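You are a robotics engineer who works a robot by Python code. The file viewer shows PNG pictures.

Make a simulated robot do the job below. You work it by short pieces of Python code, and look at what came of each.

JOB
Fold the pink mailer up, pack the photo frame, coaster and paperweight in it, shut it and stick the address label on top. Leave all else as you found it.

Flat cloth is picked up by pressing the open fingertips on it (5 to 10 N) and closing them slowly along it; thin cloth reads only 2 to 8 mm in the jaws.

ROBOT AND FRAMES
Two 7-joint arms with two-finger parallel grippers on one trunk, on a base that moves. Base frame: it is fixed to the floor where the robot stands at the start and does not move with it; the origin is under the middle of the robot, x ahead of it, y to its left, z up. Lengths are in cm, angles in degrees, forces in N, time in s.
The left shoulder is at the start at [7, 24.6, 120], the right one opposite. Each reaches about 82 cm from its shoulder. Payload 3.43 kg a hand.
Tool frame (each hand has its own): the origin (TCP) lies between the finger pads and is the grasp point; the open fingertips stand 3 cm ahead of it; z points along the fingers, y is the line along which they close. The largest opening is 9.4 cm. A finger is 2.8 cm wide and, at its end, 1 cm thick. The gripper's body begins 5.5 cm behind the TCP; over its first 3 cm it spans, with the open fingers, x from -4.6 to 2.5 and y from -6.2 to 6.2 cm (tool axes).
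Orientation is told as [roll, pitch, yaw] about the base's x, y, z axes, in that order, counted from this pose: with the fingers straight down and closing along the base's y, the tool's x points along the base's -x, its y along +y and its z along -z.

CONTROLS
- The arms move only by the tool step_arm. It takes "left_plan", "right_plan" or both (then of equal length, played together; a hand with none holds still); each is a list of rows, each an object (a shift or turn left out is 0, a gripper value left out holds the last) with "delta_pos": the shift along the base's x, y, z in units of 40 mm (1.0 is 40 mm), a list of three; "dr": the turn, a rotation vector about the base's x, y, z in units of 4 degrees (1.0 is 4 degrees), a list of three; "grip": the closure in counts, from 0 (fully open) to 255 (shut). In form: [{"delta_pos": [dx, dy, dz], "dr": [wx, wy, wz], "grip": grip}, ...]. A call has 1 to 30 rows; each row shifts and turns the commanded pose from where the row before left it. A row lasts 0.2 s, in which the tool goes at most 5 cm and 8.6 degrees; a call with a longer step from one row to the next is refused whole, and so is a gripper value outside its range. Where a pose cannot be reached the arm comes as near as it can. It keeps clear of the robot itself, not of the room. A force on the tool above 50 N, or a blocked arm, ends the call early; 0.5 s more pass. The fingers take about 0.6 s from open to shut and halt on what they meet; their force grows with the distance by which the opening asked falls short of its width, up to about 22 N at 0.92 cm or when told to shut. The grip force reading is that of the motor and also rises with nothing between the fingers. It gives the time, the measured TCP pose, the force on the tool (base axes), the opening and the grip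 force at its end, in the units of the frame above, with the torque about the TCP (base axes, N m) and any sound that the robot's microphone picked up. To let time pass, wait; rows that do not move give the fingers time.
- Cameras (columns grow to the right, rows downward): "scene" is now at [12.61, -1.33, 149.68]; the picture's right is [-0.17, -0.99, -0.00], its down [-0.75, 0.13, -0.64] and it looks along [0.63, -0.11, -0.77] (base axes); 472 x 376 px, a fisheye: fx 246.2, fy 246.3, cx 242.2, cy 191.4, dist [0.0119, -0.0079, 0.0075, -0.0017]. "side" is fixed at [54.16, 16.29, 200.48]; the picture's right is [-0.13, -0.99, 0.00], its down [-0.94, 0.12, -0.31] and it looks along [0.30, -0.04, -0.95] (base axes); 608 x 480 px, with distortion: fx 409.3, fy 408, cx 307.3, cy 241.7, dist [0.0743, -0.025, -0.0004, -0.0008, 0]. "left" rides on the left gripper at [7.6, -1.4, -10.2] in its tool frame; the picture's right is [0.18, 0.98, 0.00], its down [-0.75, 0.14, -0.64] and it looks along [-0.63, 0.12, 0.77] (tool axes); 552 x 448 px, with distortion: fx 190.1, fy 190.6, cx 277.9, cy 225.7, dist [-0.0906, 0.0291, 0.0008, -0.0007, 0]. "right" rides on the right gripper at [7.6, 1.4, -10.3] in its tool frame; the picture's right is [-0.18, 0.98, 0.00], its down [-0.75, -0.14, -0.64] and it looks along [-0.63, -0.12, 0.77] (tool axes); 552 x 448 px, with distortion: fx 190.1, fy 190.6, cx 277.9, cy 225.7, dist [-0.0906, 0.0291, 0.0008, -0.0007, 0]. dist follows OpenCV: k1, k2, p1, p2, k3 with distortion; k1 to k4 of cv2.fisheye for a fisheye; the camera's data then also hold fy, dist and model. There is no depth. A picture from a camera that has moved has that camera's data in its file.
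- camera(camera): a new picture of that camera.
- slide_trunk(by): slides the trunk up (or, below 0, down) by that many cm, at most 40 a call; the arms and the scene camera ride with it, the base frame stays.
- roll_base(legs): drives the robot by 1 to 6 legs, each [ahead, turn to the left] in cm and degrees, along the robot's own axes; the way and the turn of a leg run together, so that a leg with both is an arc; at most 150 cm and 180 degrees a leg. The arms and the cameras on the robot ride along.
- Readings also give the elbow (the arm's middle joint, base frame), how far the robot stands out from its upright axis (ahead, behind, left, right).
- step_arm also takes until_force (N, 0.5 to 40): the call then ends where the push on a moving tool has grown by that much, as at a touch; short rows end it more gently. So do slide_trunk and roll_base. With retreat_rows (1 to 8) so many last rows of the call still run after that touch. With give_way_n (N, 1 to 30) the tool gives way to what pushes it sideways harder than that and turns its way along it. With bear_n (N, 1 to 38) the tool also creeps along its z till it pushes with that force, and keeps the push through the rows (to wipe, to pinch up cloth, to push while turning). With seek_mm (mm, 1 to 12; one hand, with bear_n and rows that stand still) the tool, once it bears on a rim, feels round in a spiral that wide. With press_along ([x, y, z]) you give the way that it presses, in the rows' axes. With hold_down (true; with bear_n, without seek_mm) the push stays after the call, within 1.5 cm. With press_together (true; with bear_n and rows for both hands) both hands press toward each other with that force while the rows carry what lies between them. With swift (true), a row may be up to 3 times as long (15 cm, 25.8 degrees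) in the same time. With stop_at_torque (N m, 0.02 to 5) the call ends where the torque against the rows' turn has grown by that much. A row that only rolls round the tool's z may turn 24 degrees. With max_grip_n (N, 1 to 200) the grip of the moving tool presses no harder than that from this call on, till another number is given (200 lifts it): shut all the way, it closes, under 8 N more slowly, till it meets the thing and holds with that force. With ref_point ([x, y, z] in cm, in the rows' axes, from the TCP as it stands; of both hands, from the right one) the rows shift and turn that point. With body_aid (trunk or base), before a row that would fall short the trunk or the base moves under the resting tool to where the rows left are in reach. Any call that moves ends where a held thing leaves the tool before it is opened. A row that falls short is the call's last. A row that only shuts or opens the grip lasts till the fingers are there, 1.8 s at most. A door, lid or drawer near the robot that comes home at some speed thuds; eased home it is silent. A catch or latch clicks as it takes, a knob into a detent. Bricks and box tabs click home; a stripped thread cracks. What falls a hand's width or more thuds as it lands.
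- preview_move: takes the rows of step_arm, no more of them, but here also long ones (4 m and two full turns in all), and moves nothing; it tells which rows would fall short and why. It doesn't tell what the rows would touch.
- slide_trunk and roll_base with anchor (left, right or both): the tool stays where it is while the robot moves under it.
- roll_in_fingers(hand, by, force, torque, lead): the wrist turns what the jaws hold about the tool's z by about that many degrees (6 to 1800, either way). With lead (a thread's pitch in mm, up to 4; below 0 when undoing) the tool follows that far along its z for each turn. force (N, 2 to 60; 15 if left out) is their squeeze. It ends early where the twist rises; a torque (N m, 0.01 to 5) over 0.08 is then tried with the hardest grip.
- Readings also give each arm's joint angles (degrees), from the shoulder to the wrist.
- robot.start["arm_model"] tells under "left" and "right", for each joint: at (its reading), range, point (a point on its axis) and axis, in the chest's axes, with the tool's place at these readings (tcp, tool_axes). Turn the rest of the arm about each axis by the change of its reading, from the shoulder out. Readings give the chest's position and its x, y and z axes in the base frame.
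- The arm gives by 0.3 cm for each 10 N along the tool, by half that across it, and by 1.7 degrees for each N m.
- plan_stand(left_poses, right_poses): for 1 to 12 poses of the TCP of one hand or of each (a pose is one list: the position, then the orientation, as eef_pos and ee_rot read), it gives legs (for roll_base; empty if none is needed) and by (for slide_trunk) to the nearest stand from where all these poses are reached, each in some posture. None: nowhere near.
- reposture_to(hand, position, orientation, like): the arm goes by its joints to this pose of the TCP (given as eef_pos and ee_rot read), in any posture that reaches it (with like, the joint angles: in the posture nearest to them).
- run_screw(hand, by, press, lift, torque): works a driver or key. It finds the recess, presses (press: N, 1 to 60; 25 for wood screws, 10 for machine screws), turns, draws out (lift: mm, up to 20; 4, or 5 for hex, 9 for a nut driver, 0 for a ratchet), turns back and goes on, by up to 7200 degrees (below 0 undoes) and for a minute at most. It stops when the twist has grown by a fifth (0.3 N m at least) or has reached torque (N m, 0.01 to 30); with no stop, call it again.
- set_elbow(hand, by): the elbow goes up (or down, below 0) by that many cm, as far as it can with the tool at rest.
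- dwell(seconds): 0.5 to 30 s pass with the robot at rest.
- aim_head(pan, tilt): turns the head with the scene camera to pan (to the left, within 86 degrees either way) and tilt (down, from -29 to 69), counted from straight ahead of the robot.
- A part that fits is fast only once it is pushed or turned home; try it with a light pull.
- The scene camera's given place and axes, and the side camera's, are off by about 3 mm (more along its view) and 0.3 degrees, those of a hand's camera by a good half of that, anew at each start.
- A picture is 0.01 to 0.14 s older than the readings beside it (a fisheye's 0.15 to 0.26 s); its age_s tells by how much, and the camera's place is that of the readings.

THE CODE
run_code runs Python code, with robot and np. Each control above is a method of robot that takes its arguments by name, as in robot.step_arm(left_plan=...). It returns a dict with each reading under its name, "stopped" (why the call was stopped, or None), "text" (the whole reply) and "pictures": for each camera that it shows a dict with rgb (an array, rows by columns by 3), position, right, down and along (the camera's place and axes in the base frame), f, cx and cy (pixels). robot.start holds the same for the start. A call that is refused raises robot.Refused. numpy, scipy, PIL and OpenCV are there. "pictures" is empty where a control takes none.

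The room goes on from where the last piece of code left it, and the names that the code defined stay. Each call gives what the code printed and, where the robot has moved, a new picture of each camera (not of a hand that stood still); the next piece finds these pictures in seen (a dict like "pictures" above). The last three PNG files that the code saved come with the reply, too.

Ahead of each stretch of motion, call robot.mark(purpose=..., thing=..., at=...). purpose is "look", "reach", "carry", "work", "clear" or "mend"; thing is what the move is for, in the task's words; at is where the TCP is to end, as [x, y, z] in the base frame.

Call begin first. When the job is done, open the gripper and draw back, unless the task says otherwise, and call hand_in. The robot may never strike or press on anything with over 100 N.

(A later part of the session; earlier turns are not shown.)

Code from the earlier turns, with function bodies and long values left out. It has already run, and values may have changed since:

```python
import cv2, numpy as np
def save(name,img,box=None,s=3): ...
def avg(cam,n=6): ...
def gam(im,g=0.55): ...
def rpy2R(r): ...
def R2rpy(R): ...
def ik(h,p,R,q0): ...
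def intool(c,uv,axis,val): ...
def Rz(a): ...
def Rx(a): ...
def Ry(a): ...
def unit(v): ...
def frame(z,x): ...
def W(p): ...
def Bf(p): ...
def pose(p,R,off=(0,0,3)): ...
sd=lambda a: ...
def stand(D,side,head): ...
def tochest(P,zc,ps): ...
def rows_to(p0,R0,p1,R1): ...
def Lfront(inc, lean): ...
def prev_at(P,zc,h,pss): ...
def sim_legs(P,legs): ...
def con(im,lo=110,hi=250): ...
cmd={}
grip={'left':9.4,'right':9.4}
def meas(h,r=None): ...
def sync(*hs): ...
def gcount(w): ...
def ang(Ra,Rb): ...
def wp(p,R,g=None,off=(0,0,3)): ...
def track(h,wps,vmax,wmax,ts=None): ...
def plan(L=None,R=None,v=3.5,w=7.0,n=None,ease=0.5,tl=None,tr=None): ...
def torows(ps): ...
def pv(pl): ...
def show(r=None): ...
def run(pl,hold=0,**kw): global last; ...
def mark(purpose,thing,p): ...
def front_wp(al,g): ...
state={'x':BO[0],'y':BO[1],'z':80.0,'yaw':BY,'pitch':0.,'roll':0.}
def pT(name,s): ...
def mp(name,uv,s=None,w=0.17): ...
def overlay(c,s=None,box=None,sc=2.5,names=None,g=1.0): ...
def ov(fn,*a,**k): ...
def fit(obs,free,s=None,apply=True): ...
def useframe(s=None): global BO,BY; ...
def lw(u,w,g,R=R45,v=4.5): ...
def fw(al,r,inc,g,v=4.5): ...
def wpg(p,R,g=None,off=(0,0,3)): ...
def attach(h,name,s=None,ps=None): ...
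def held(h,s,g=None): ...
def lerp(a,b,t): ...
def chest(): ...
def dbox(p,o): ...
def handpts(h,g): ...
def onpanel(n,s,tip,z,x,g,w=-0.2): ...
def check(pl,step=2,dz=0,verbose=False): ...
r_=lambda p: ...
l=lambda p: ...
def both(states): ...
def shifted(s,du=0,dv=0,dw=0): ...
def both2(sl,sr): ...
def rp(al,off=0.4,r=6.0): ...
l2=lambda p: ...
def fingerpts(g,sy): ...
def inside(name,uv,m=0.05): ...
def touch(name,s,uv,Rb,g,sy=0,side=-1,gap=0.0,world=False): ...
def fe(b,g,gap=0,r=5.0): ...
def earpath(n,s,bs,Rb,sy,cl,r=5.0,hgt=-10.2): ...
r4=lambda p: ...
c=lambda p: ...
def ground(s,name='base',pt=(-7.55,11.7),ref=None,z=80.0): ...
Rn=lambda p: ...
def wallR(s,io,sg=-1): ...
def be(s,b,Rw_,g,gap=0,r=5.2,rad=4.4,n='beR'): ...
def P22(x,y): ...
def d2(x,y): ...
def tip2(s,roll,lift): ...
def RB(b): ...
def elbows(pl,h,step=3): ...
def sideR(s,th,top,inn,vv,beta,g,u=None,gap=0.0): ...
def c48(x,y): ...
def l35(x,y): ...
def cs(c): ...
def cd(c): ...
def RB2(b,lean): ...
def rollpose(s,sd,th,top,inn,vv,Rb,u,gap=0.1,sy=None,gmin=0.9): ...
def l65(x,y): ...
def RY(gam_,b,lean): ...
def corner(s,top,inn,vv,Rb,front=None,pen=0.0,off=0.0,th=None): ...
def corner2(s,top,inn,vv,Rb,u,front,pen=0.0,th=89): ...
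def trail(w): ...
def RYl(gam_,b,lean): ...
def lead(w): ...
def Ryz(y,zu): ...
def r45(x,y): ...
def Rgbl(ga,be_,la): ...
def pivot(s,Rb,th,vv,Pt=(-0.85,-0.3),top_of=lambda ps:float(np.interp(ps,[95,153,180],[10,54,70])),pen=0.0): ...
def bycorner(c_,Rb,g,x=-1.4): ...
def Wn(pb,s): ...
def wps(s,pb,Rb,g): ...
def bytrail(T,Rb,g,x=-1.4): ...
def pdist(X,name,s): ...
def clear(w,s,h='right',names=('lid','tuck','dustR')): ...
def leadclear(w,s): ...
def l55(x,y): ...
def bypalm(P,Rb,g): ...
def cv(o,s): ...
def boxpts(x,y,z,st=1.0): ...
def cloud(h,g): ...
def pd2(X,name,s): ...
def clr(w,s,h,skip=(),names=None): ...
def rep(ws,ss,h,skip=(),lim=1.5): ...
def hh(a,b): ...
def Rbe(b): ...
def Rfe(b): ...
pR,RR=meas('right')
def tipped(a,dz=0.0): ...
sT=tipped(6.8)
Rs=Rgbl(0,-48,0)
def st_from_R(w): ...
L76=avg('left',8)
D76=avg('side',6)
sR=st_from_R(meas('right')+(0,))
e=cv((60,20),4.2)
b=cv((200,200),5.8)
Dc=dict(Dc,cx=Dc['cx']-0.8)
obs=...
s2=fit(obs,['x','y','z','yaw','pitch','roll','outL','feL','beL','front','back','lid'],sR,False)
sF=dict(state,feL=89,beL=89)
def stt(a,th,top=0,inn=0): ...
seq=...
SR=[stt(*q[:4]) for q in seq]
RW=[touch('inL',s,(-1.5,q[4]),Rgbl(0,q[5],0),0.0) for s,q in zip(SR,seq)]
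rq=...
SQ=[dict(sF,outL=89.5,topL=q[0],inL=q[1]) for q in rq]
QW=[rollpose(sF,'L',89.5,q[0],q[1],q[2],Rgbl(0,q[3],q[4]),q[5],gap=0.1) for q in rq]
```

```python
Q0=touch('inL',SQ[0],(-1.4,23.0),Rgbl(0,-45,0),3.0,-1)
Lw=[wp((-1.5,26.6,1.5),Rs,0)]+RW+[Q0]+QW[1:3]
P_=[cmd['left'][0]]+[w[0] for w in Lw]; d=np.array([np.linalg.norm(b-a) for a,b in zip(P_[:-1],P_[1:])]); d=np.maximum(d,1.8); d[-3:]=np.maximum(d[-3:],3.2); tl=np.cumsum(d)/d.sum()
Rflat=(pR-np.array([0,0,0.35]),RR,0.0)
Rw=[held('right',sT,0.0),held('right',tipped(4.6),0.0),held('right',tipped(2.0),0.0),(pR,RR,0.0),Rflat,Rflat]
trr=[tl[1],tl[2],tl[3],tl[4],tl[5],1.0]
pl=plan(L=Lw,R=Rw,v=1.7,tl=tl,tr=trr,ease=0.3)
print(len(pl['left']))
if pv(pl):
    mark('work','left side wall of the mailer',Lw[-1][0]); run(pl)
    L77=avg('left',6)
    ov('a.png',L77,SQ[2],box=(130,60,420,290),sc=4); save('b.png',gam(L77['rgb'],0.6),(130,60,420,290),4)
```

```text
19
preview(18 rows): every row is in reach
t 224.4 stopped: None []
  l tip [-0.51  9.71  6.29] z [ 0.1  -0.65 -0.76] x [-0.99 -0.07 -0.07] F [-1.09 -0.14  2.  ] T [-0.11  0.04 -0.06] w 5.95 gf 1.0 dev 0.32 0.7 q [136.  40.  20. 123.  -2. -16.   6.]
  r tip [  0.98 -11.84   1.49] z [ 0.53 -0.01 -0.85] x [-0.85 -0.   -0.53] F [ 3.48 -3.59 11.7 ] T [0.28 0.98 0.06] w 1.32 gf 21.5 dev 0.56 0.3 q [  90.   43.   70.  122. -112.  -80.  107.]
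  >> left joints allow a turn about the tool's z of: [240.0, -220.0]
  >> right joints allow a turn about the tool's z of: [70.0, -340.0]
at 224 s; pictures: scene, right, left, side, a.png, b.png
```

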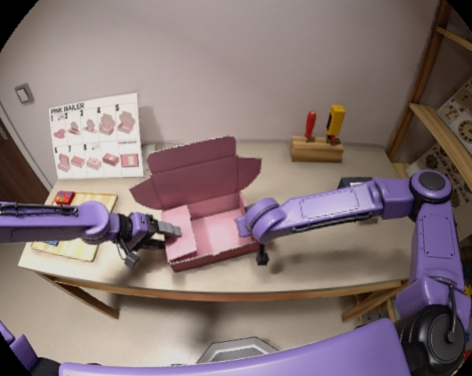

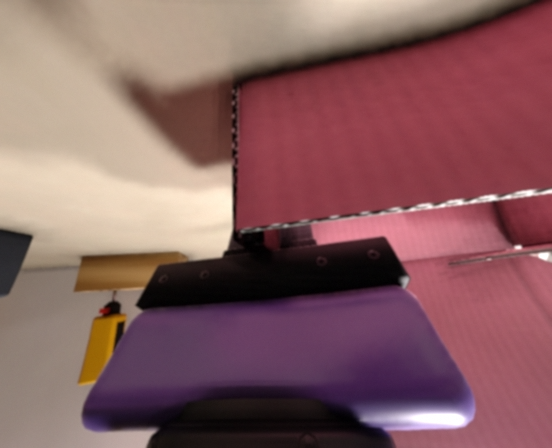

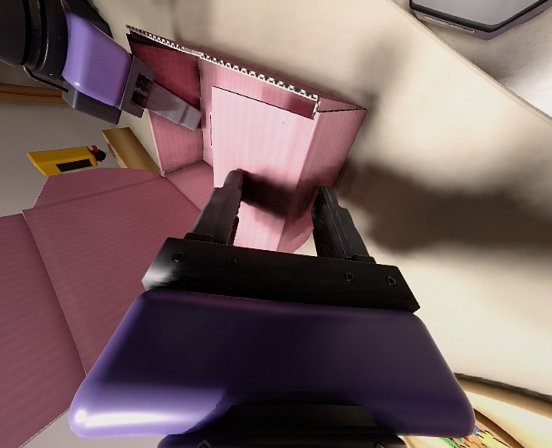

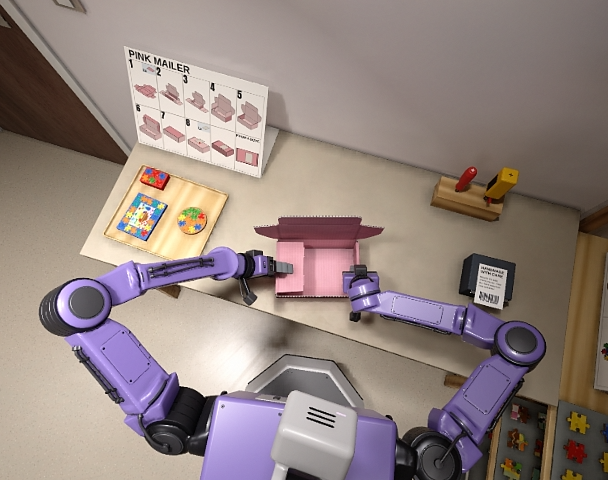

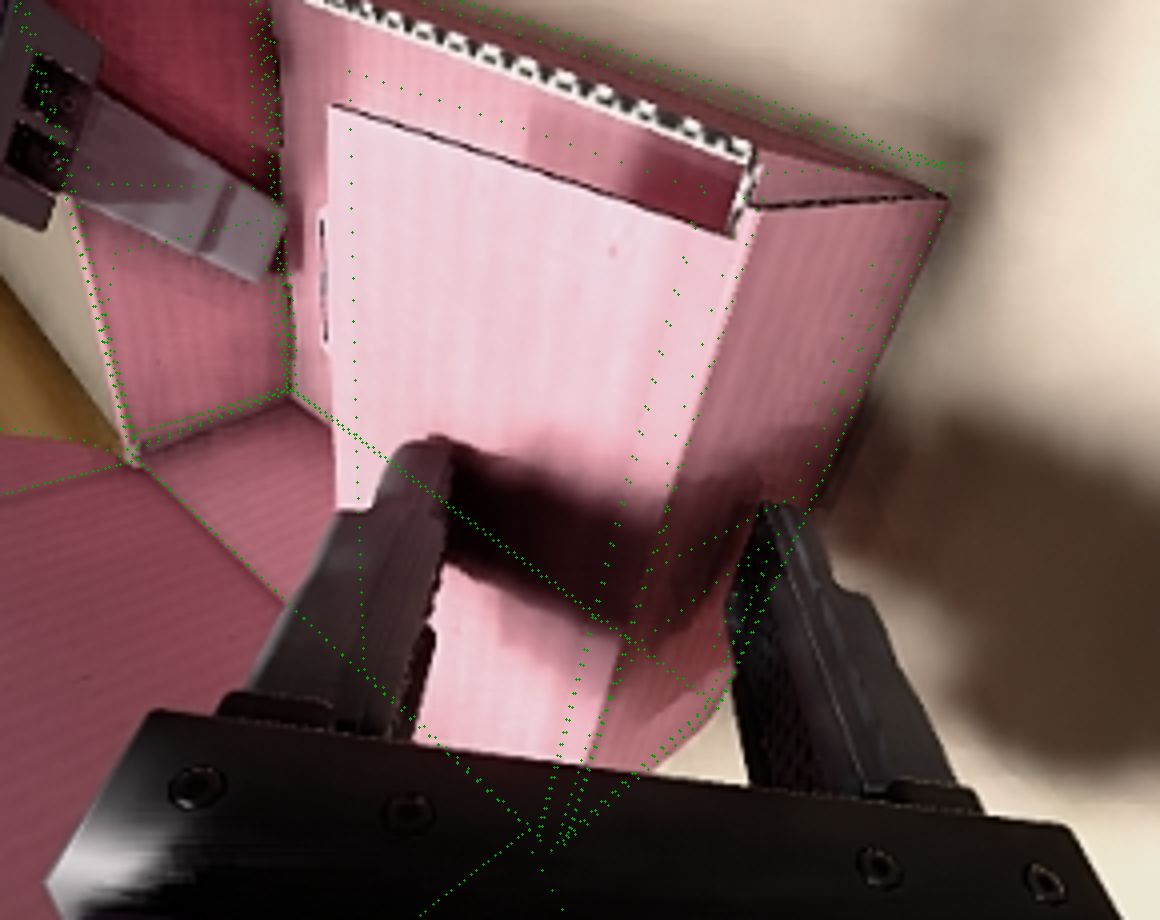

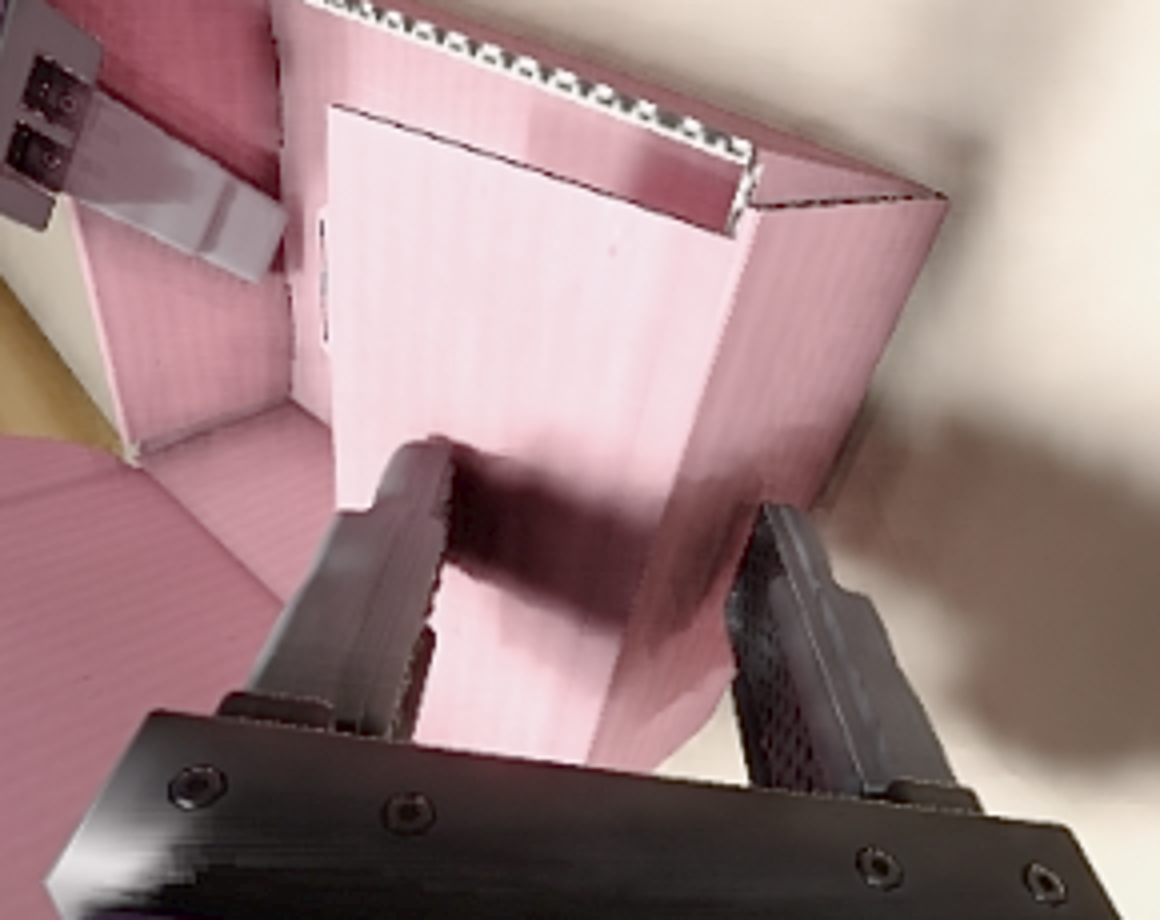

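```python
S77=avg('scene',6); D77=avg('side',6); R77=avg('right',4)
e=cv((130,60),4); f_=lambda x,y:(x,y)
obs=[(L77,'inL',(-7.05,26.7),e(331,105)),(L77,'inL',(-7.3,19.65),e(733,237)),(L77,'outL',(-7.65,18.85),e(752,208)),(L77,'outL',(-7.65,11.7),e(944,198)),
 (L77,'front',(-14.75,11.45),e(750,152)),(L77,'inL',(-5.45,26.7),e(330,205)),(L77,'inL',(-2.4,26.7),e(333,347)),
 (L77,'back',(14.85,-11.45),e(133,462)),(L77,'base',(7.55,-10.8),e(291,398)),(L77,'front',(-14.75,-11.45),(127,26))]
s3=fit(obs,['x','y','yaw','outL','topL','inL','front','back'],dict(SQ[2],z=80.1),False)
print(Bf((s3['x'],s3['y'],80)))
ov('a.png',L77,s3,box=(110,10,420,290),sc=3.6)
ov('b.png',cd(D77),s3,box=(200,200,410,320),sc=5.8)
ov('c.png',cs(S77),s3,box=(100,125,320,295),sc=5.4)
```

```text
{'x': np.float64(82.3), 'y': np.float64(9.06), 'yaw': np.float64(-7.36), 'outL': np.float64(89.53), 'topL': np.float64(-4.24), 'inL': np.float64(89.41), 'front': np.float64(85.1), 'back': np.float64(81.96)} res [0.6 2.5 1.9 4.3 1.1 2.3 8.9 0.3 2.2 4.8]
[ 0.32 -0.1   0.  ]
at 224 s; pictures: a.png, b.png, c.png
```

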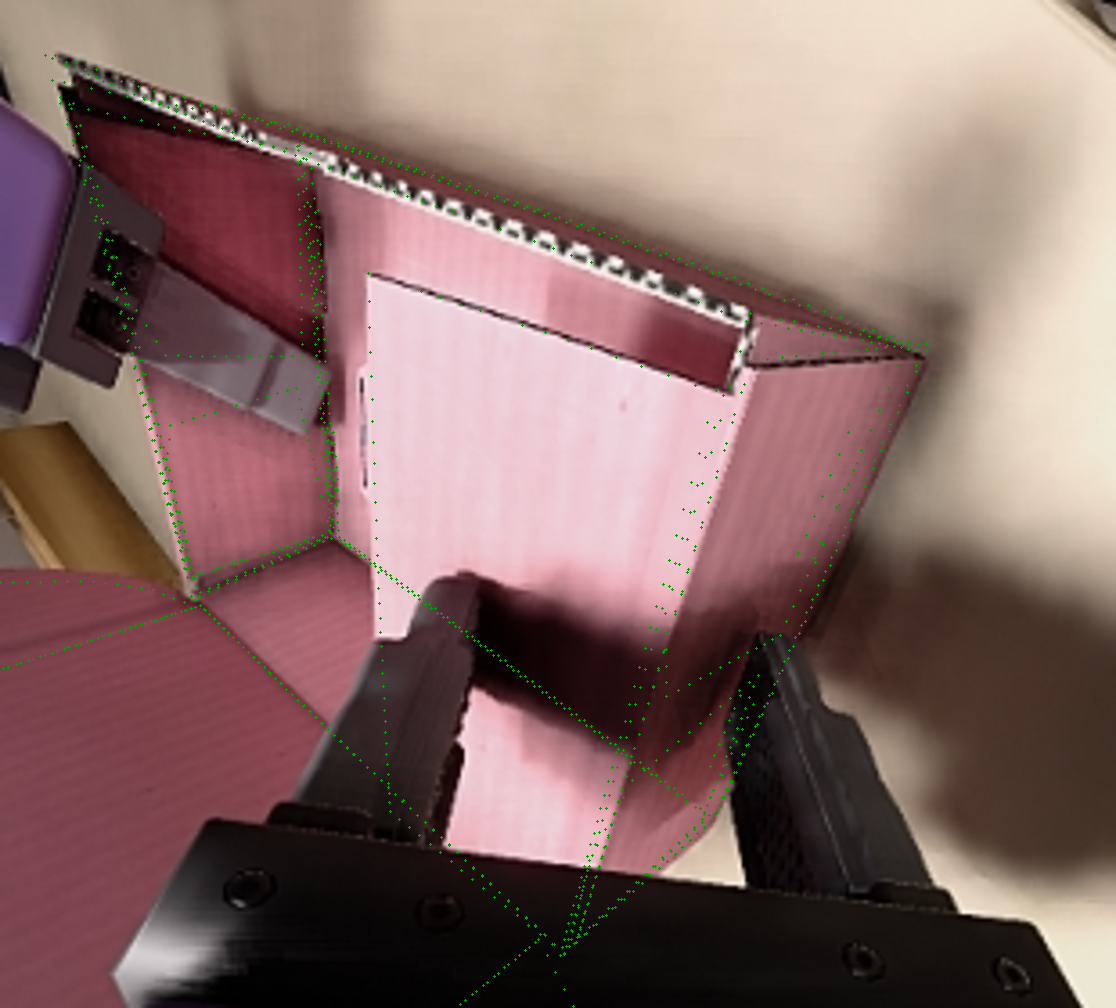

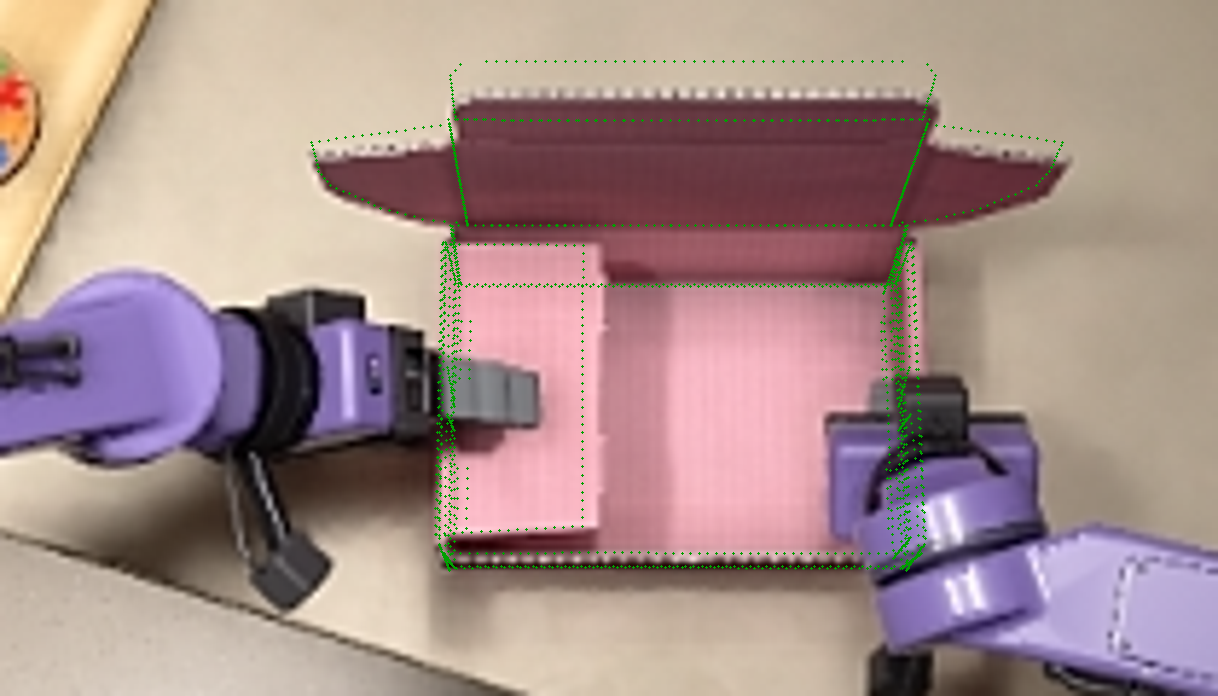

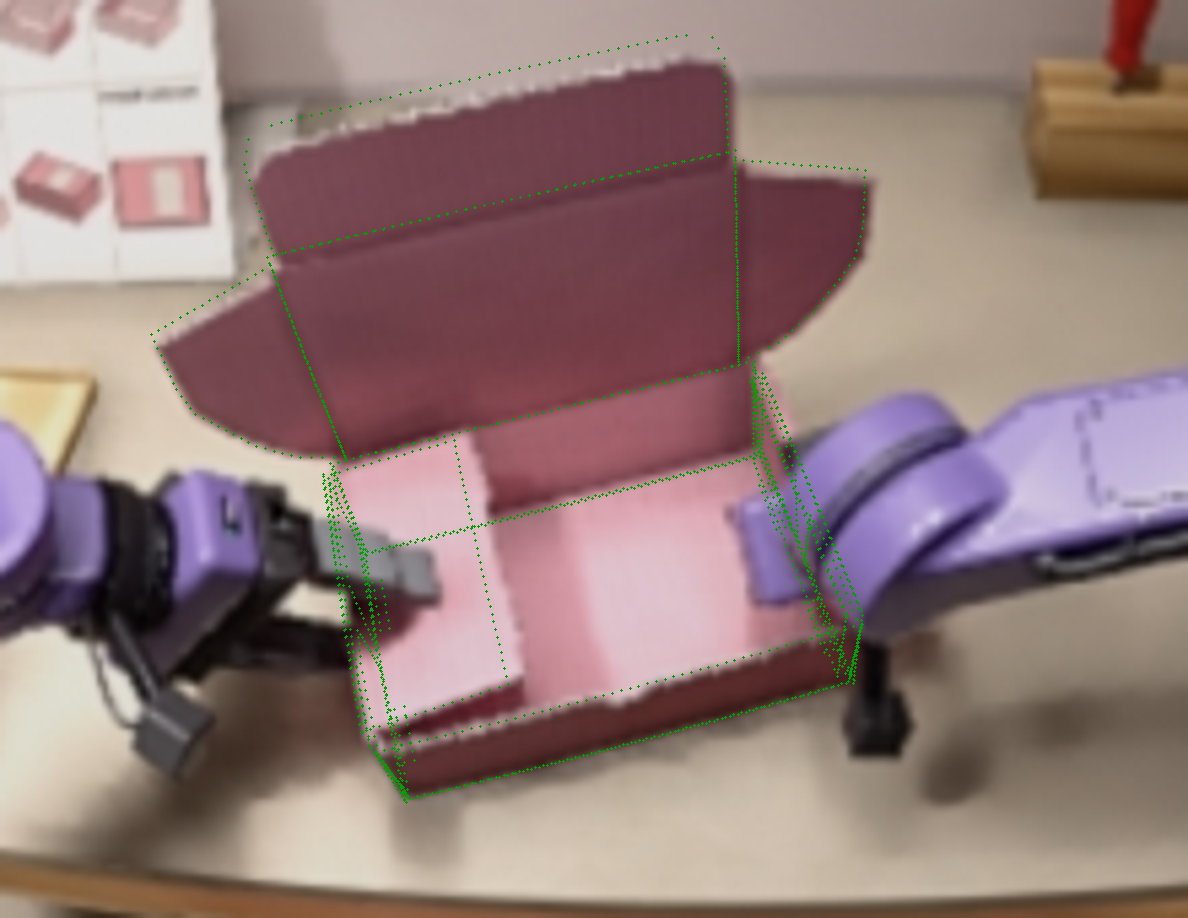

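```python
a=cv((100,125),5.4); b=cv((200,200),5.8); Sc=cs(S77); Dc=cd(D77)
obs=[(L77,'inL',(-7.05,26.7),e(331,105)),(L77,'topL',(-7.35,18.95),e(733,237)),(L77,'outL',(-7.65,18.85),e(748,212)),(L77,'outL',(-7.65,11.7),e(938,198)),
 (L77,'front',(-14.75,11.45),e(746,152)),(L77,'inL',(-5.45,26.7),e(330,205)),
 (L77,'back',(14.85,-11.45),e(133,462)),(L77,'base',(7.55,-10.8),e(291,398)),(L77,'front',(-14.75,-11.45),(127,26)),
 (Dc,'inL',(-7.05,26.7),b(598,527)),(Dc,'inL',(7.05,26.7),b(601,243)),(Sc,'inL',(-7.05,26.7),a(522,678)),(Sc,'inL',(7.05,26.7),a(470,433)),
 (Sc,'dustL',(26.9,17),a(157,346)),(Sc,'dustR',(26.9,-17),a(876,180)),(Dc,'dustL',(26.9,17),b(314,157)),(Dc,'dustR',(26.9,-17),b(1070,160)),
 (Sc,'front',(-7.55,11.45),a(408,800)),(Sc,'front',(-7.55,-11.45),a(850,683))]
s3=fit(obs,['x','y','yaw','outL','topL','inL','front','back','lid'],dict(SQ[2],z=80.1,topL=75,inL=10),False)
print(Bf((s3['x'],s3['y'],80)))
ov('a.png',L77,s3,box=(110,10,420,290),sc=3.6)
save('b.png',gam(L77['rgb'],1.3),(290,80,380,140),12)
```

```text
{'x': np.float64(82.46), 'y': np.float64(8.96), 'yaw': np.float64(-7.37), 'outL': np.float64(89.46), 'topL': np.float64(50.97), 'inL': np.float64(36.07), 'front': np.float64(83.82), 'back': np.float64(82.87), 'lid': np.float64(11.2)} res [0.7 0.4 0.9 2.  1.1 0.8 0.5 2.3 5.  0.5 0.5 0.9 1.3 0.8 0.7 0.4 0.8 1.  1. ]
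[ 0.5  -0.18  0.  ]
at 224 s; pictures: a.png, b.png
```

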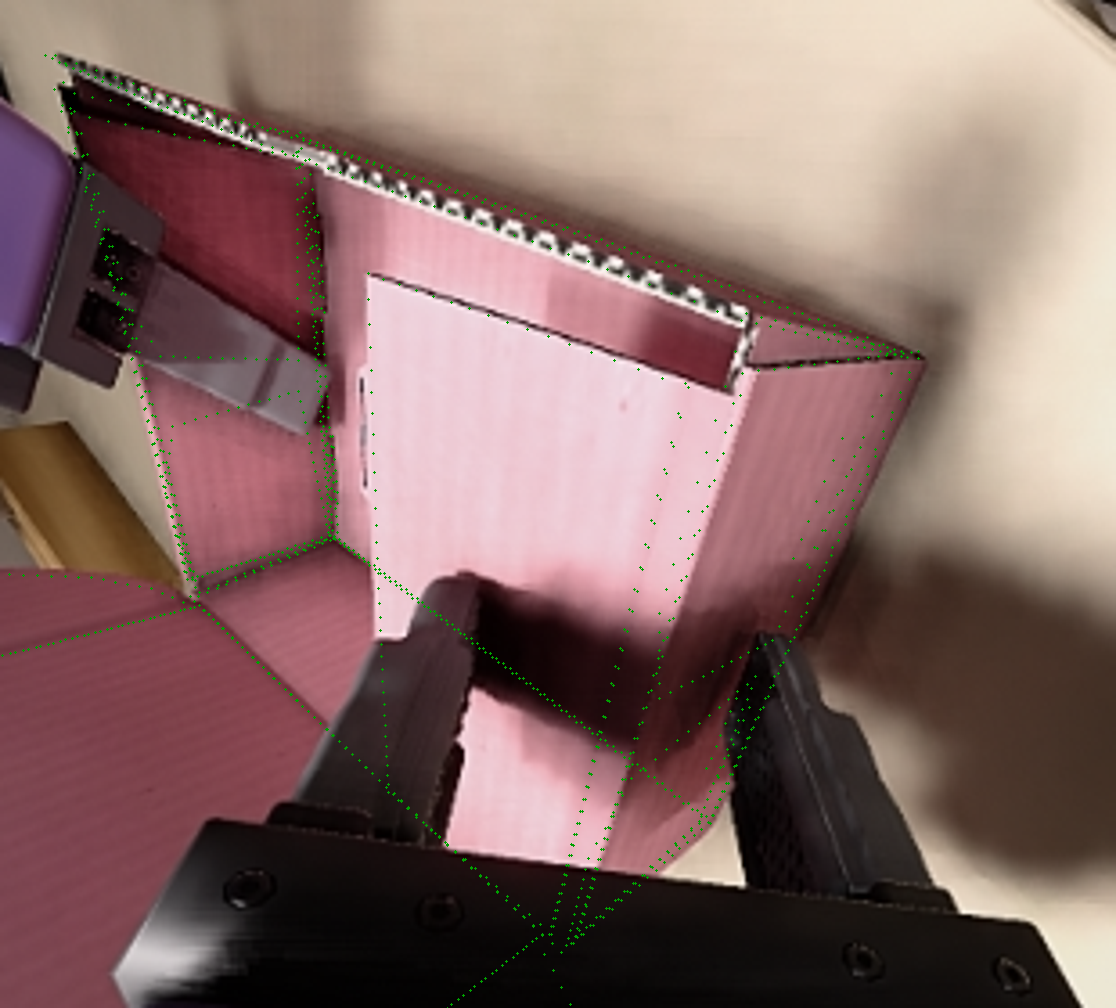

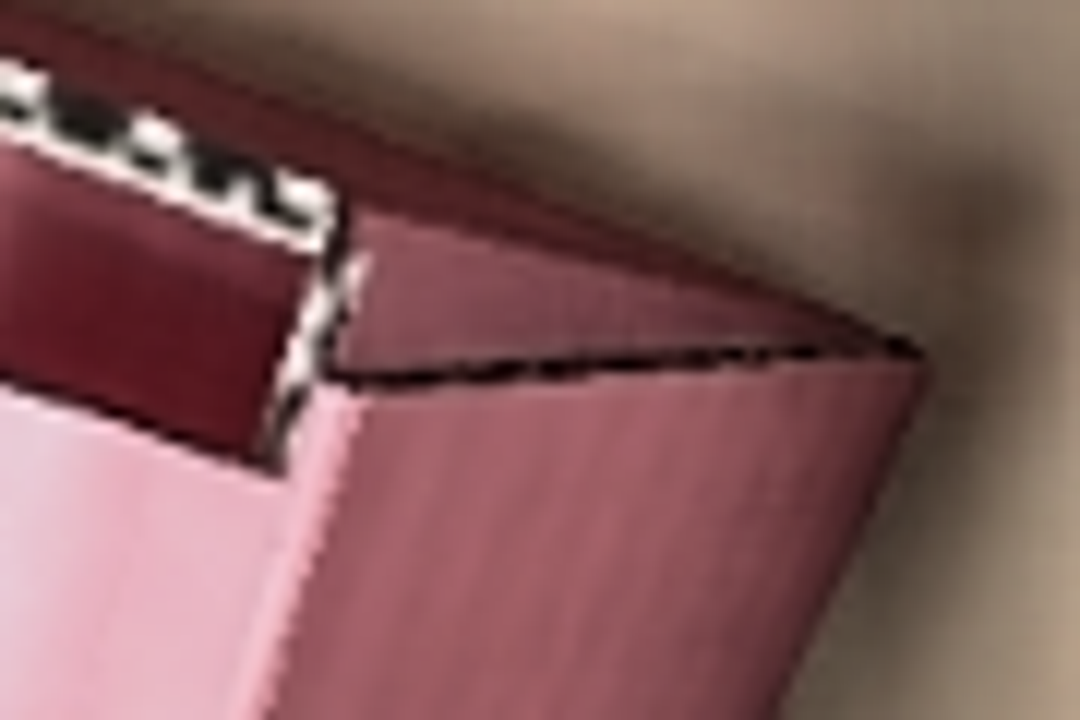

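```python
state.update(s3); state.update(z=80.12,feL=89,beL=89); useframe(); sF=dict(state)
rq=[(56,54,23.3,-33,11,-0.8),(59,75,23.6,-23,17,-0.4),(61,92,24.0,-12,23,-0.1),(63,104,24.6,-4,28,0.3),(64,113,25.1,0,32,0.6)]
SQ=[dict(sF,outL=89.7,topL=q[0],inL=q[1]) for q in rq]
QW=[rollpose(sF,'L',89.7,q[0],q[1],q[2],Rgbl(0,q[3],q[4]),q[5],gap=0.1) for q in rq]
rep(QW,SQ,'left',skip=('inL',),lim=1.0)
pl=plan(L=QW,v=1.0,w=4.5,ease=0.3)
print(len(pl['left'])); check(pl)
if pv(pl):
    mark('work','left inner wall of the mailer',QW[-1][0]); run(pl,hold=1,until_force=16)
    L78=avg('left',6); D78=avg('side',6); R78=avg('right',6)
    save('a.png',gam(L78['rgb'],0.55),(170,50,400,290),4.2); save('b.png',gam(D78['rgb'],0.8),(220,200,410,330),6); save('c.png',gam(R78['rgb'],0.7),(330,140,552,300),5)
```

```text
tip [-0.2  9.9  5.5] g 5.7 {'F:feL': 0.3, 'F:beL': 0.6, 'F:outL': 0.2}
  tip [ 0.1 10.1  4.5] g 4.8 {'F:feL': 0.3, 'F:beL': 0.7, 'F:outL': 0.2}
  tip [ 0.4 10.5  3.9] g 3.7 {'F:feL': 0.3, 'F:beL': 0.6, 'F:outL': 0.2}
  tip [ 0.6 10.8  3.1] g 2.7 {'F:feL': 0.3, 'F:beL': 0.4, 'F:outL': 0.2, 'F:topL': 0.5}
  tip [ 0.7 11.3  2.4] g 1.9 {'B:feL': 0.9, 'F:feL': 0.3, 'F:beL': 0.3, 'B:outL': 0.9, 'F:outL': 0.2, 'B:topL': 0.5, 'F:topL': 0.2, 'B:inL': 0.5}
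12
left ikerr 0.0 q [147. -21.  19. 127.  42.  20. -17.] q4 123.0 128.0 {'table': 1.6}
preview(11 rows): every row is in reach
t 228.2 stopped: stopped in row 12 (left hand): the force on the tool changed by as much as was asked; the commanded pose now lies on the row's line, as far along as the tool got []
  l tip [ 0.95 10.75  3.22] z [ 0.5  -0.04 -0.86] x [-0.87 -0.03 -0.5 ] F [0.85 3.54 0.4 ] T [-0.26 -0.16 -0.04] w 2.3 gf 10.8 dev 1.02 3.5 q [144.  -9.  21. 127.  49.  24. -34.]
  r tip [  0.62 -11.61   1.35] z [ 0.52 -0.01 -0.86] x [-0.86  0.   -0.52] F [ 0.78 -2.12  2.5 ] T [ 0.14  0.2  -0.02] w 1.32 gf 22.0 dev 0.49 1.0 q [  89.   43.   70.  121. -112.  -79.  107.]
  >> left joints allow a turn about the tool's z of: [10.0, -350.0]
  >> stopped in row 12 (left hand): the force on the tool changed by as much as was asked; the commanded pose now lies on the row's line, as far along as the tool got
at 228 s; pictures: scene, left, side, a.png, b.png, c.png
```

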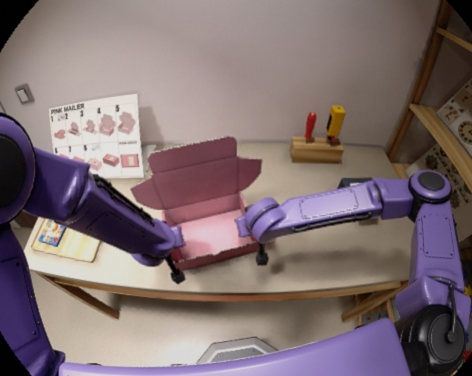

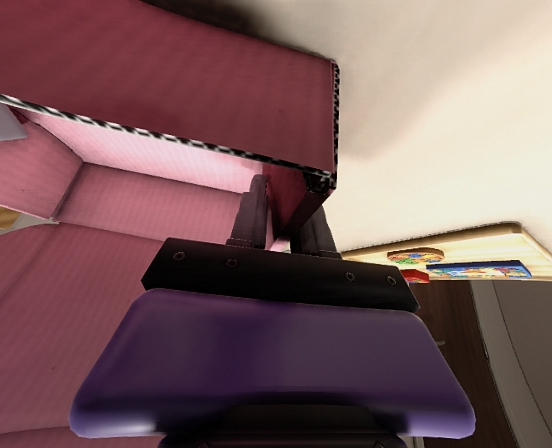

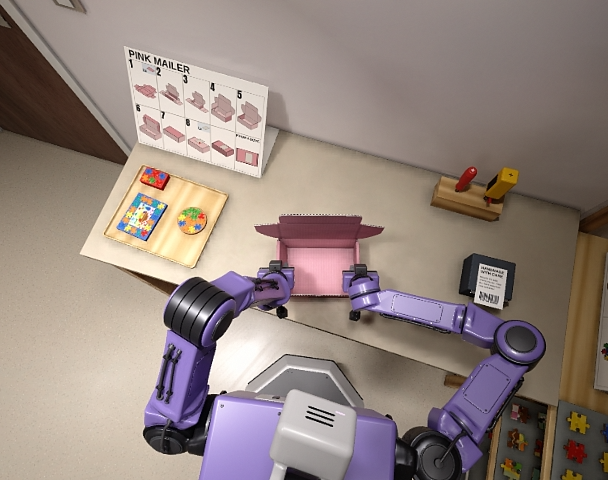

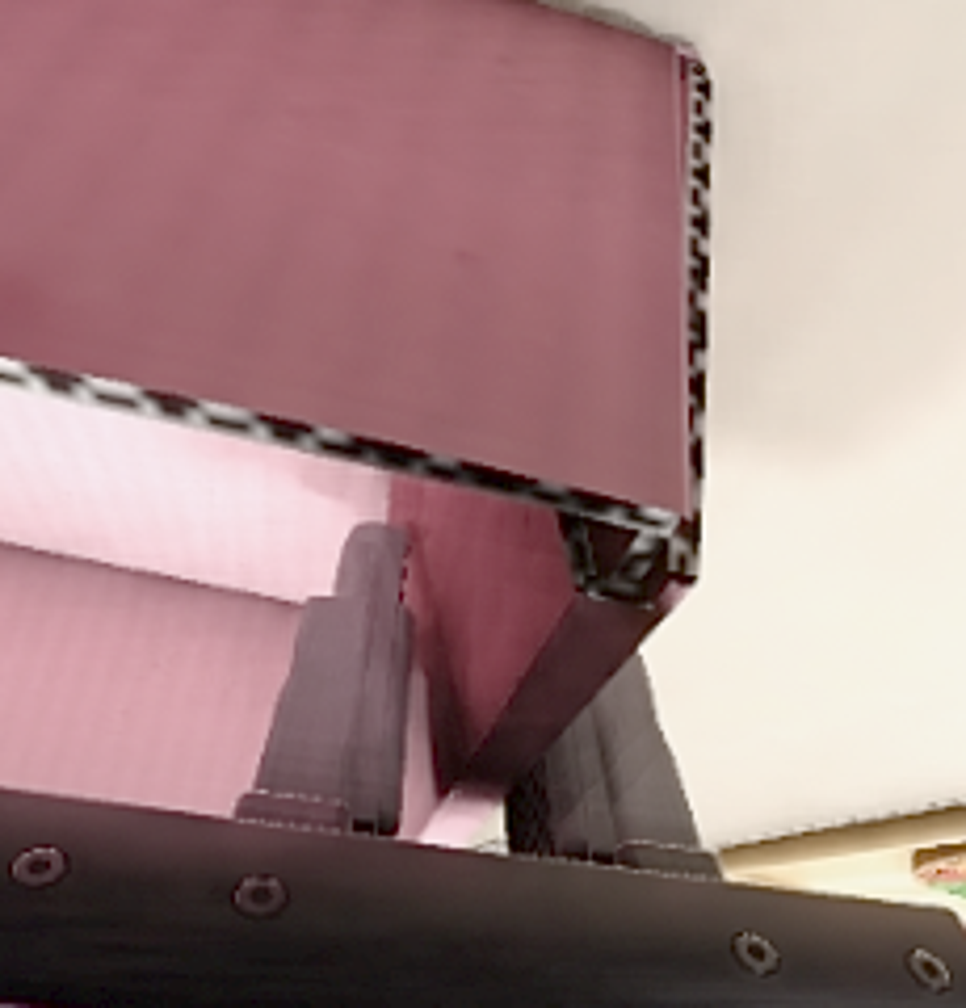

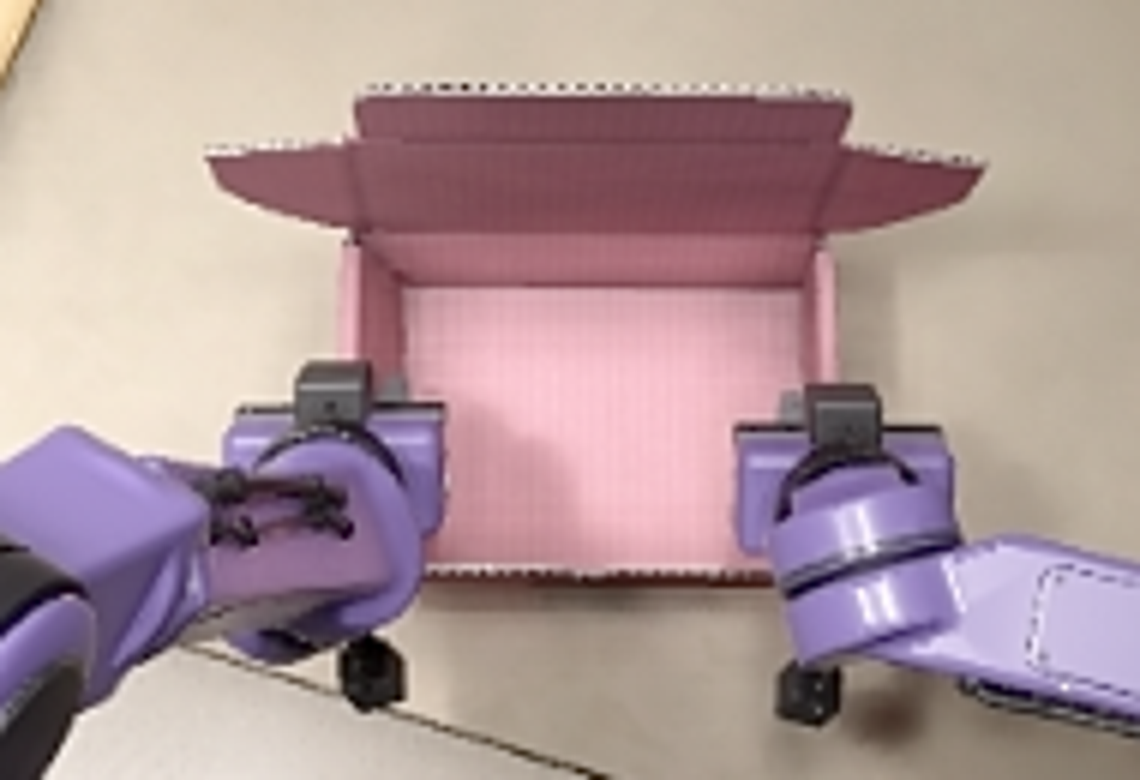

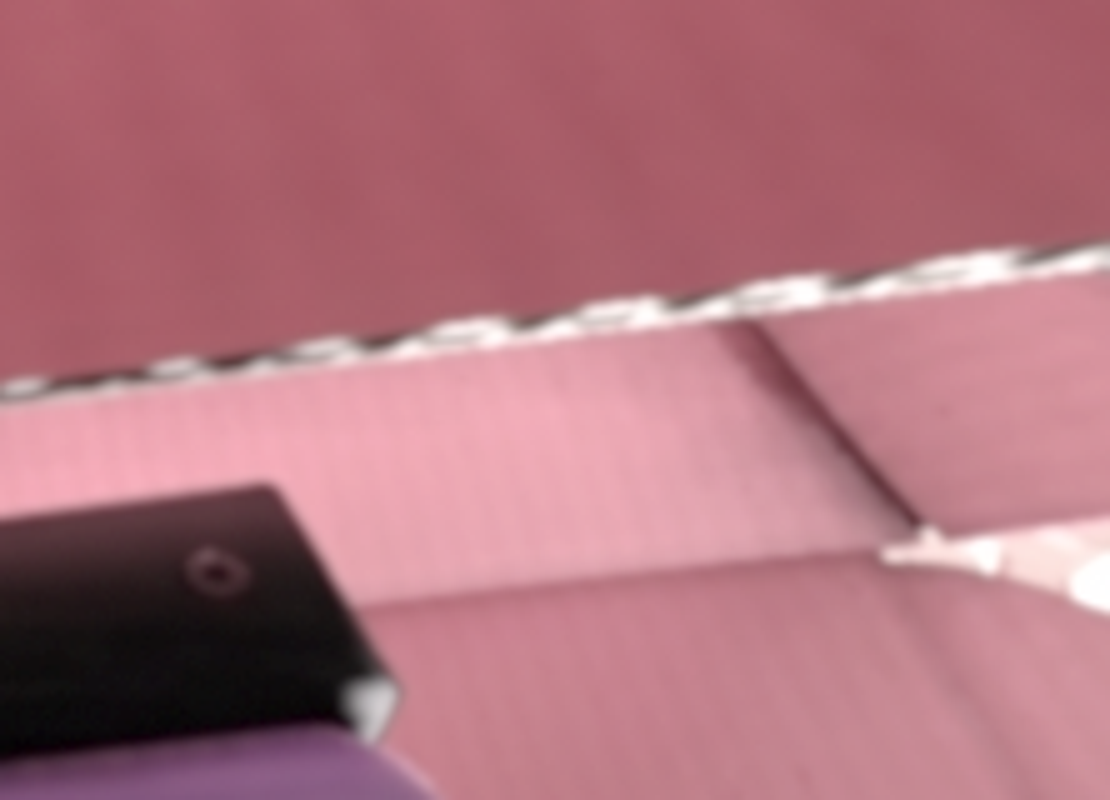

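```python
print(grip)
Rb=Rgbl(0,0,30.5)
pl=plan(L=[wp((0.95,11.2,3.2),Rb,1.0),wp((0.95,11.2,3.2),Rb,0.0)],n=5,tl=[0.7,1.0],ease=0.0)
mark('work','left inner wall of the mailer',pl['left'][-1][0]); run(pl,hold=2)
L79=avg('left',6); D79=avg('side',6)
save('a.png',gam(L79['rgb'],0.55),(170,50,400,290),4.2); save('b.png',gam(D79['rgb'],0.8),(220,200,410,330),6)
```

```text
{'left': 1.8699854459275547, 'right': 0.0}
t 230.1 stopped: None []
  l tip [ 0.8  11.16  3.41] z [ 0.5  -0.01 -0.86] x [-0.86 -0.   -0.5 ] F [-0.57  2.04  3.  ] T [-0.68 -0.05 -0.15] w 1.78 gf 18.4 dev 0.26 0.8 q [144.  -9.  22. 127.  54.  26. -41.]
  r tip [  0.56 -11.56   1.35] z [ 0.52 -0.01 -0.86] x [-0.86 -0.   -0.52] F [ 0.96 -1.19  2.3 ] T [0.12 0.11 0.06] w 1.32 gf 21.9 dev 0.43 0.9 q [  89.   43.   70.  121. -111.  -79.  106.]
  >> left joints allow a turn about the tool's z of: [10.0, -360.0]
at 230 s; pictures: scene, left, side, a.png, b.png
```

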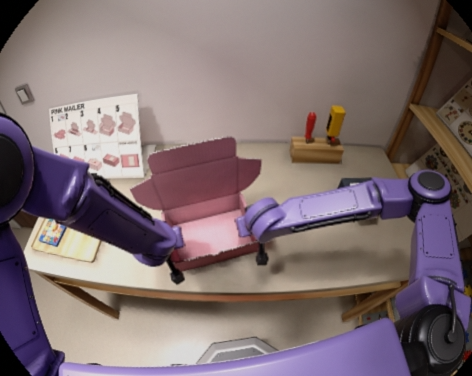

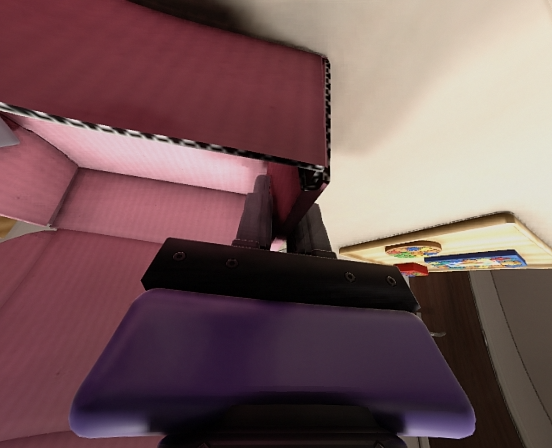

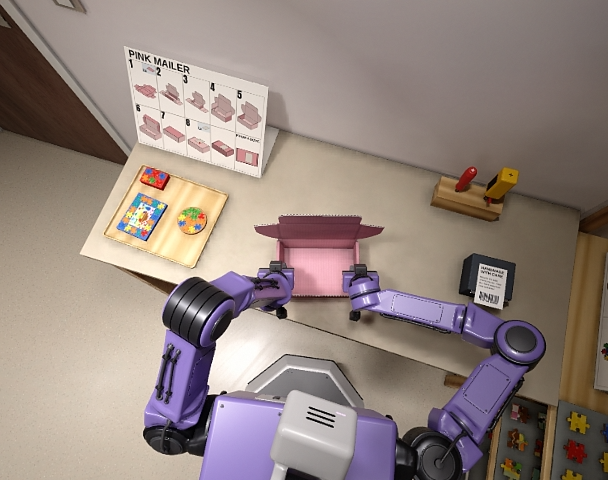

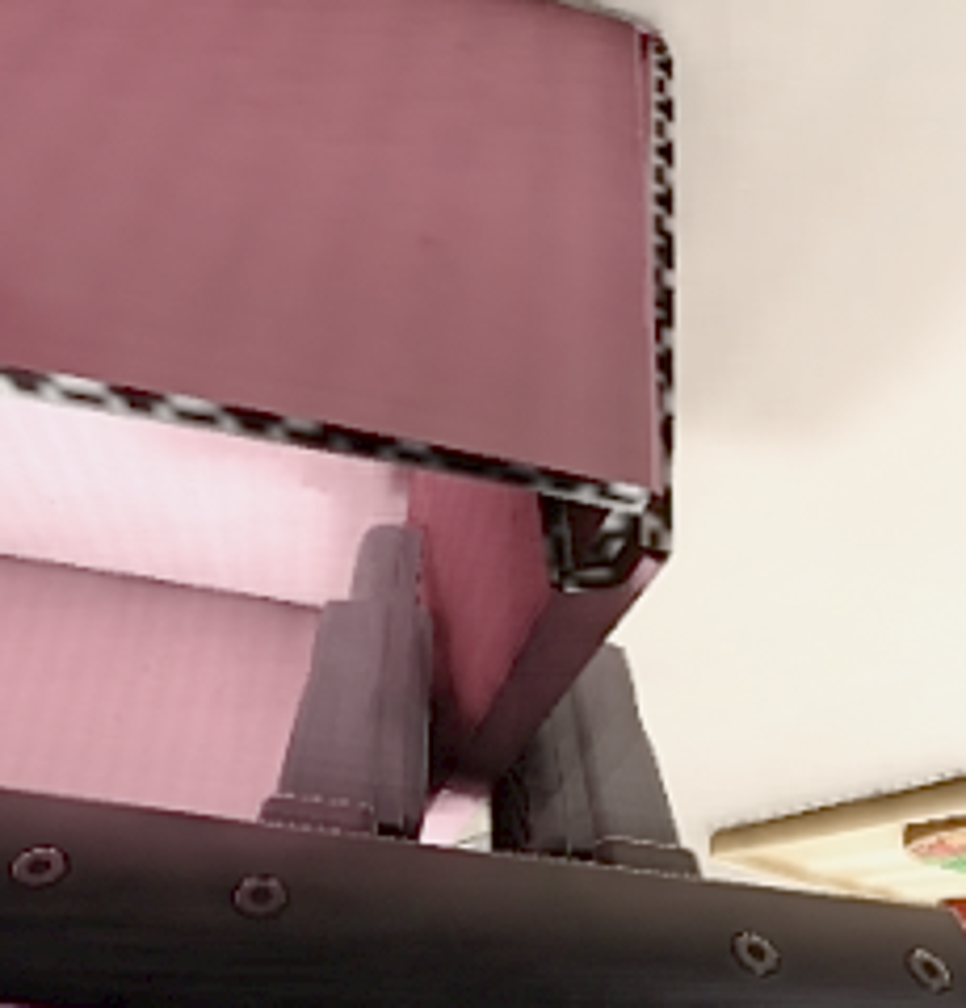

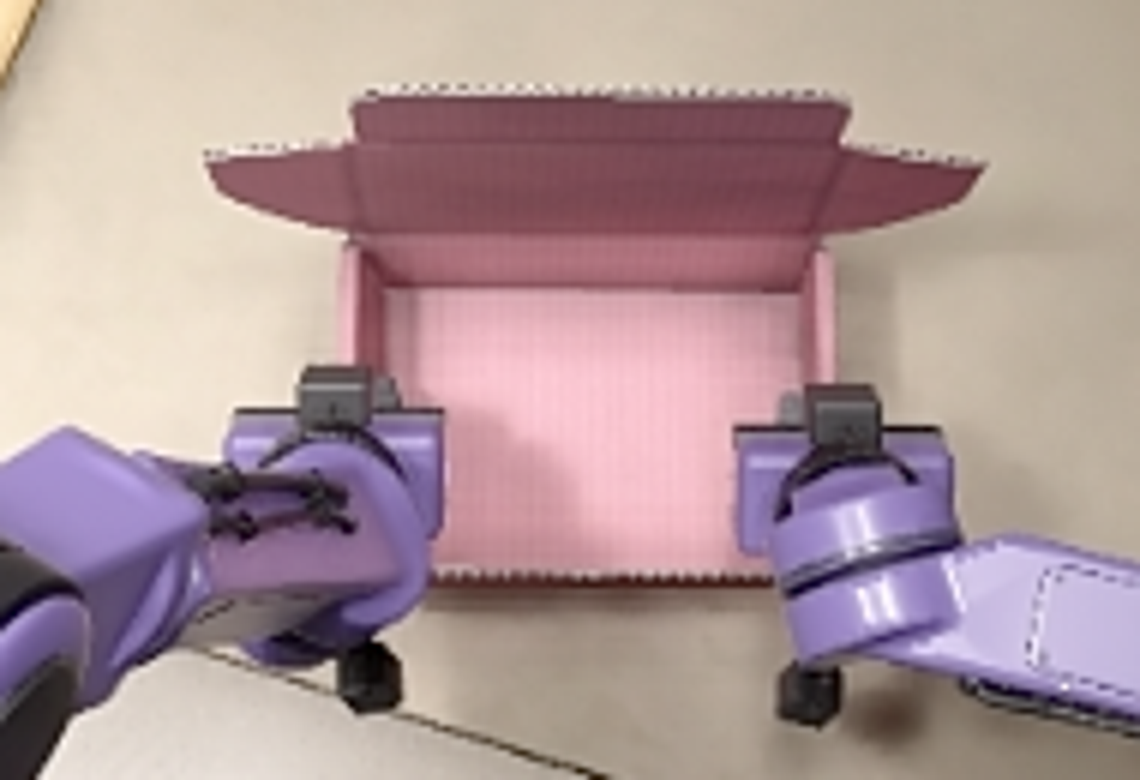

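```python
L79=avg('left',10)
save('a.png',gam(L79['rgb'],0.45),(255,140,345,210),13)
e=cv((170,50),4.2); b=cv((220,200),6); Dc=cd(D79)
obs=[(L79,'outL',(-7.65,11.75),e(655,42)),(L79,'outL',(-7.65,18.85),e(652,548)),(L79,'topL',(-7.35,19.65),e(563,577)),(L79,'front',(-14.75,11.45),e(640,503)),
(L79,'inL',(7.05,26.7),(268.5,193)),(L79,'back',(7.55,-10.8),(78,167)),(L79,'back',(14.85,-11.45),(52,229)),
(Dc,'inL',(7.05,26.7),b(386,288)),(Dc,'inR',(7.05,-26.7),b(798,292)),(Dc,'dustL',(26.9,17),b(205,157)),(Dc,'dustR',(26.9,-17),b(988,167))]
s4=fit(obs,['x','y','yaw','outL','topL','inL','front','back','lid'],dict(state,topL=70,inL=104),False)
print(Bf((s4['x'],s4['y'],80)),'tab',Bf(mp('inL',(0,27.0),s4,0.09)),'outer top',Bf(mp('outL',(0,18.85),s4,0.09)))
ov('b.png',L79,s4,box=(170,40,400,290),sc=4)
```

```text
{'x': np.float64(82.71), 'y': np.float64(8.94), 'yaw': np.float64(-8.4), 'outL': np.float64(88.69), 'topL': np.float64(73.17), 'inL': np.float64(104.74), 'front': np.float64(84.02), 'back': np.float64(77.62), 'lid': np.float64(20.07)} res [3.2 1.8 1.2 1.1 5.3 1.7 0.3 2.5 1.2 0.3 0.7]
[0.26 0.02 0.  ] tab [[ 0.45 10.68  0.27]] outer top [[ 0.47 11.88  7.36]]
at 230 s; pictures: a.png, b.png
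```

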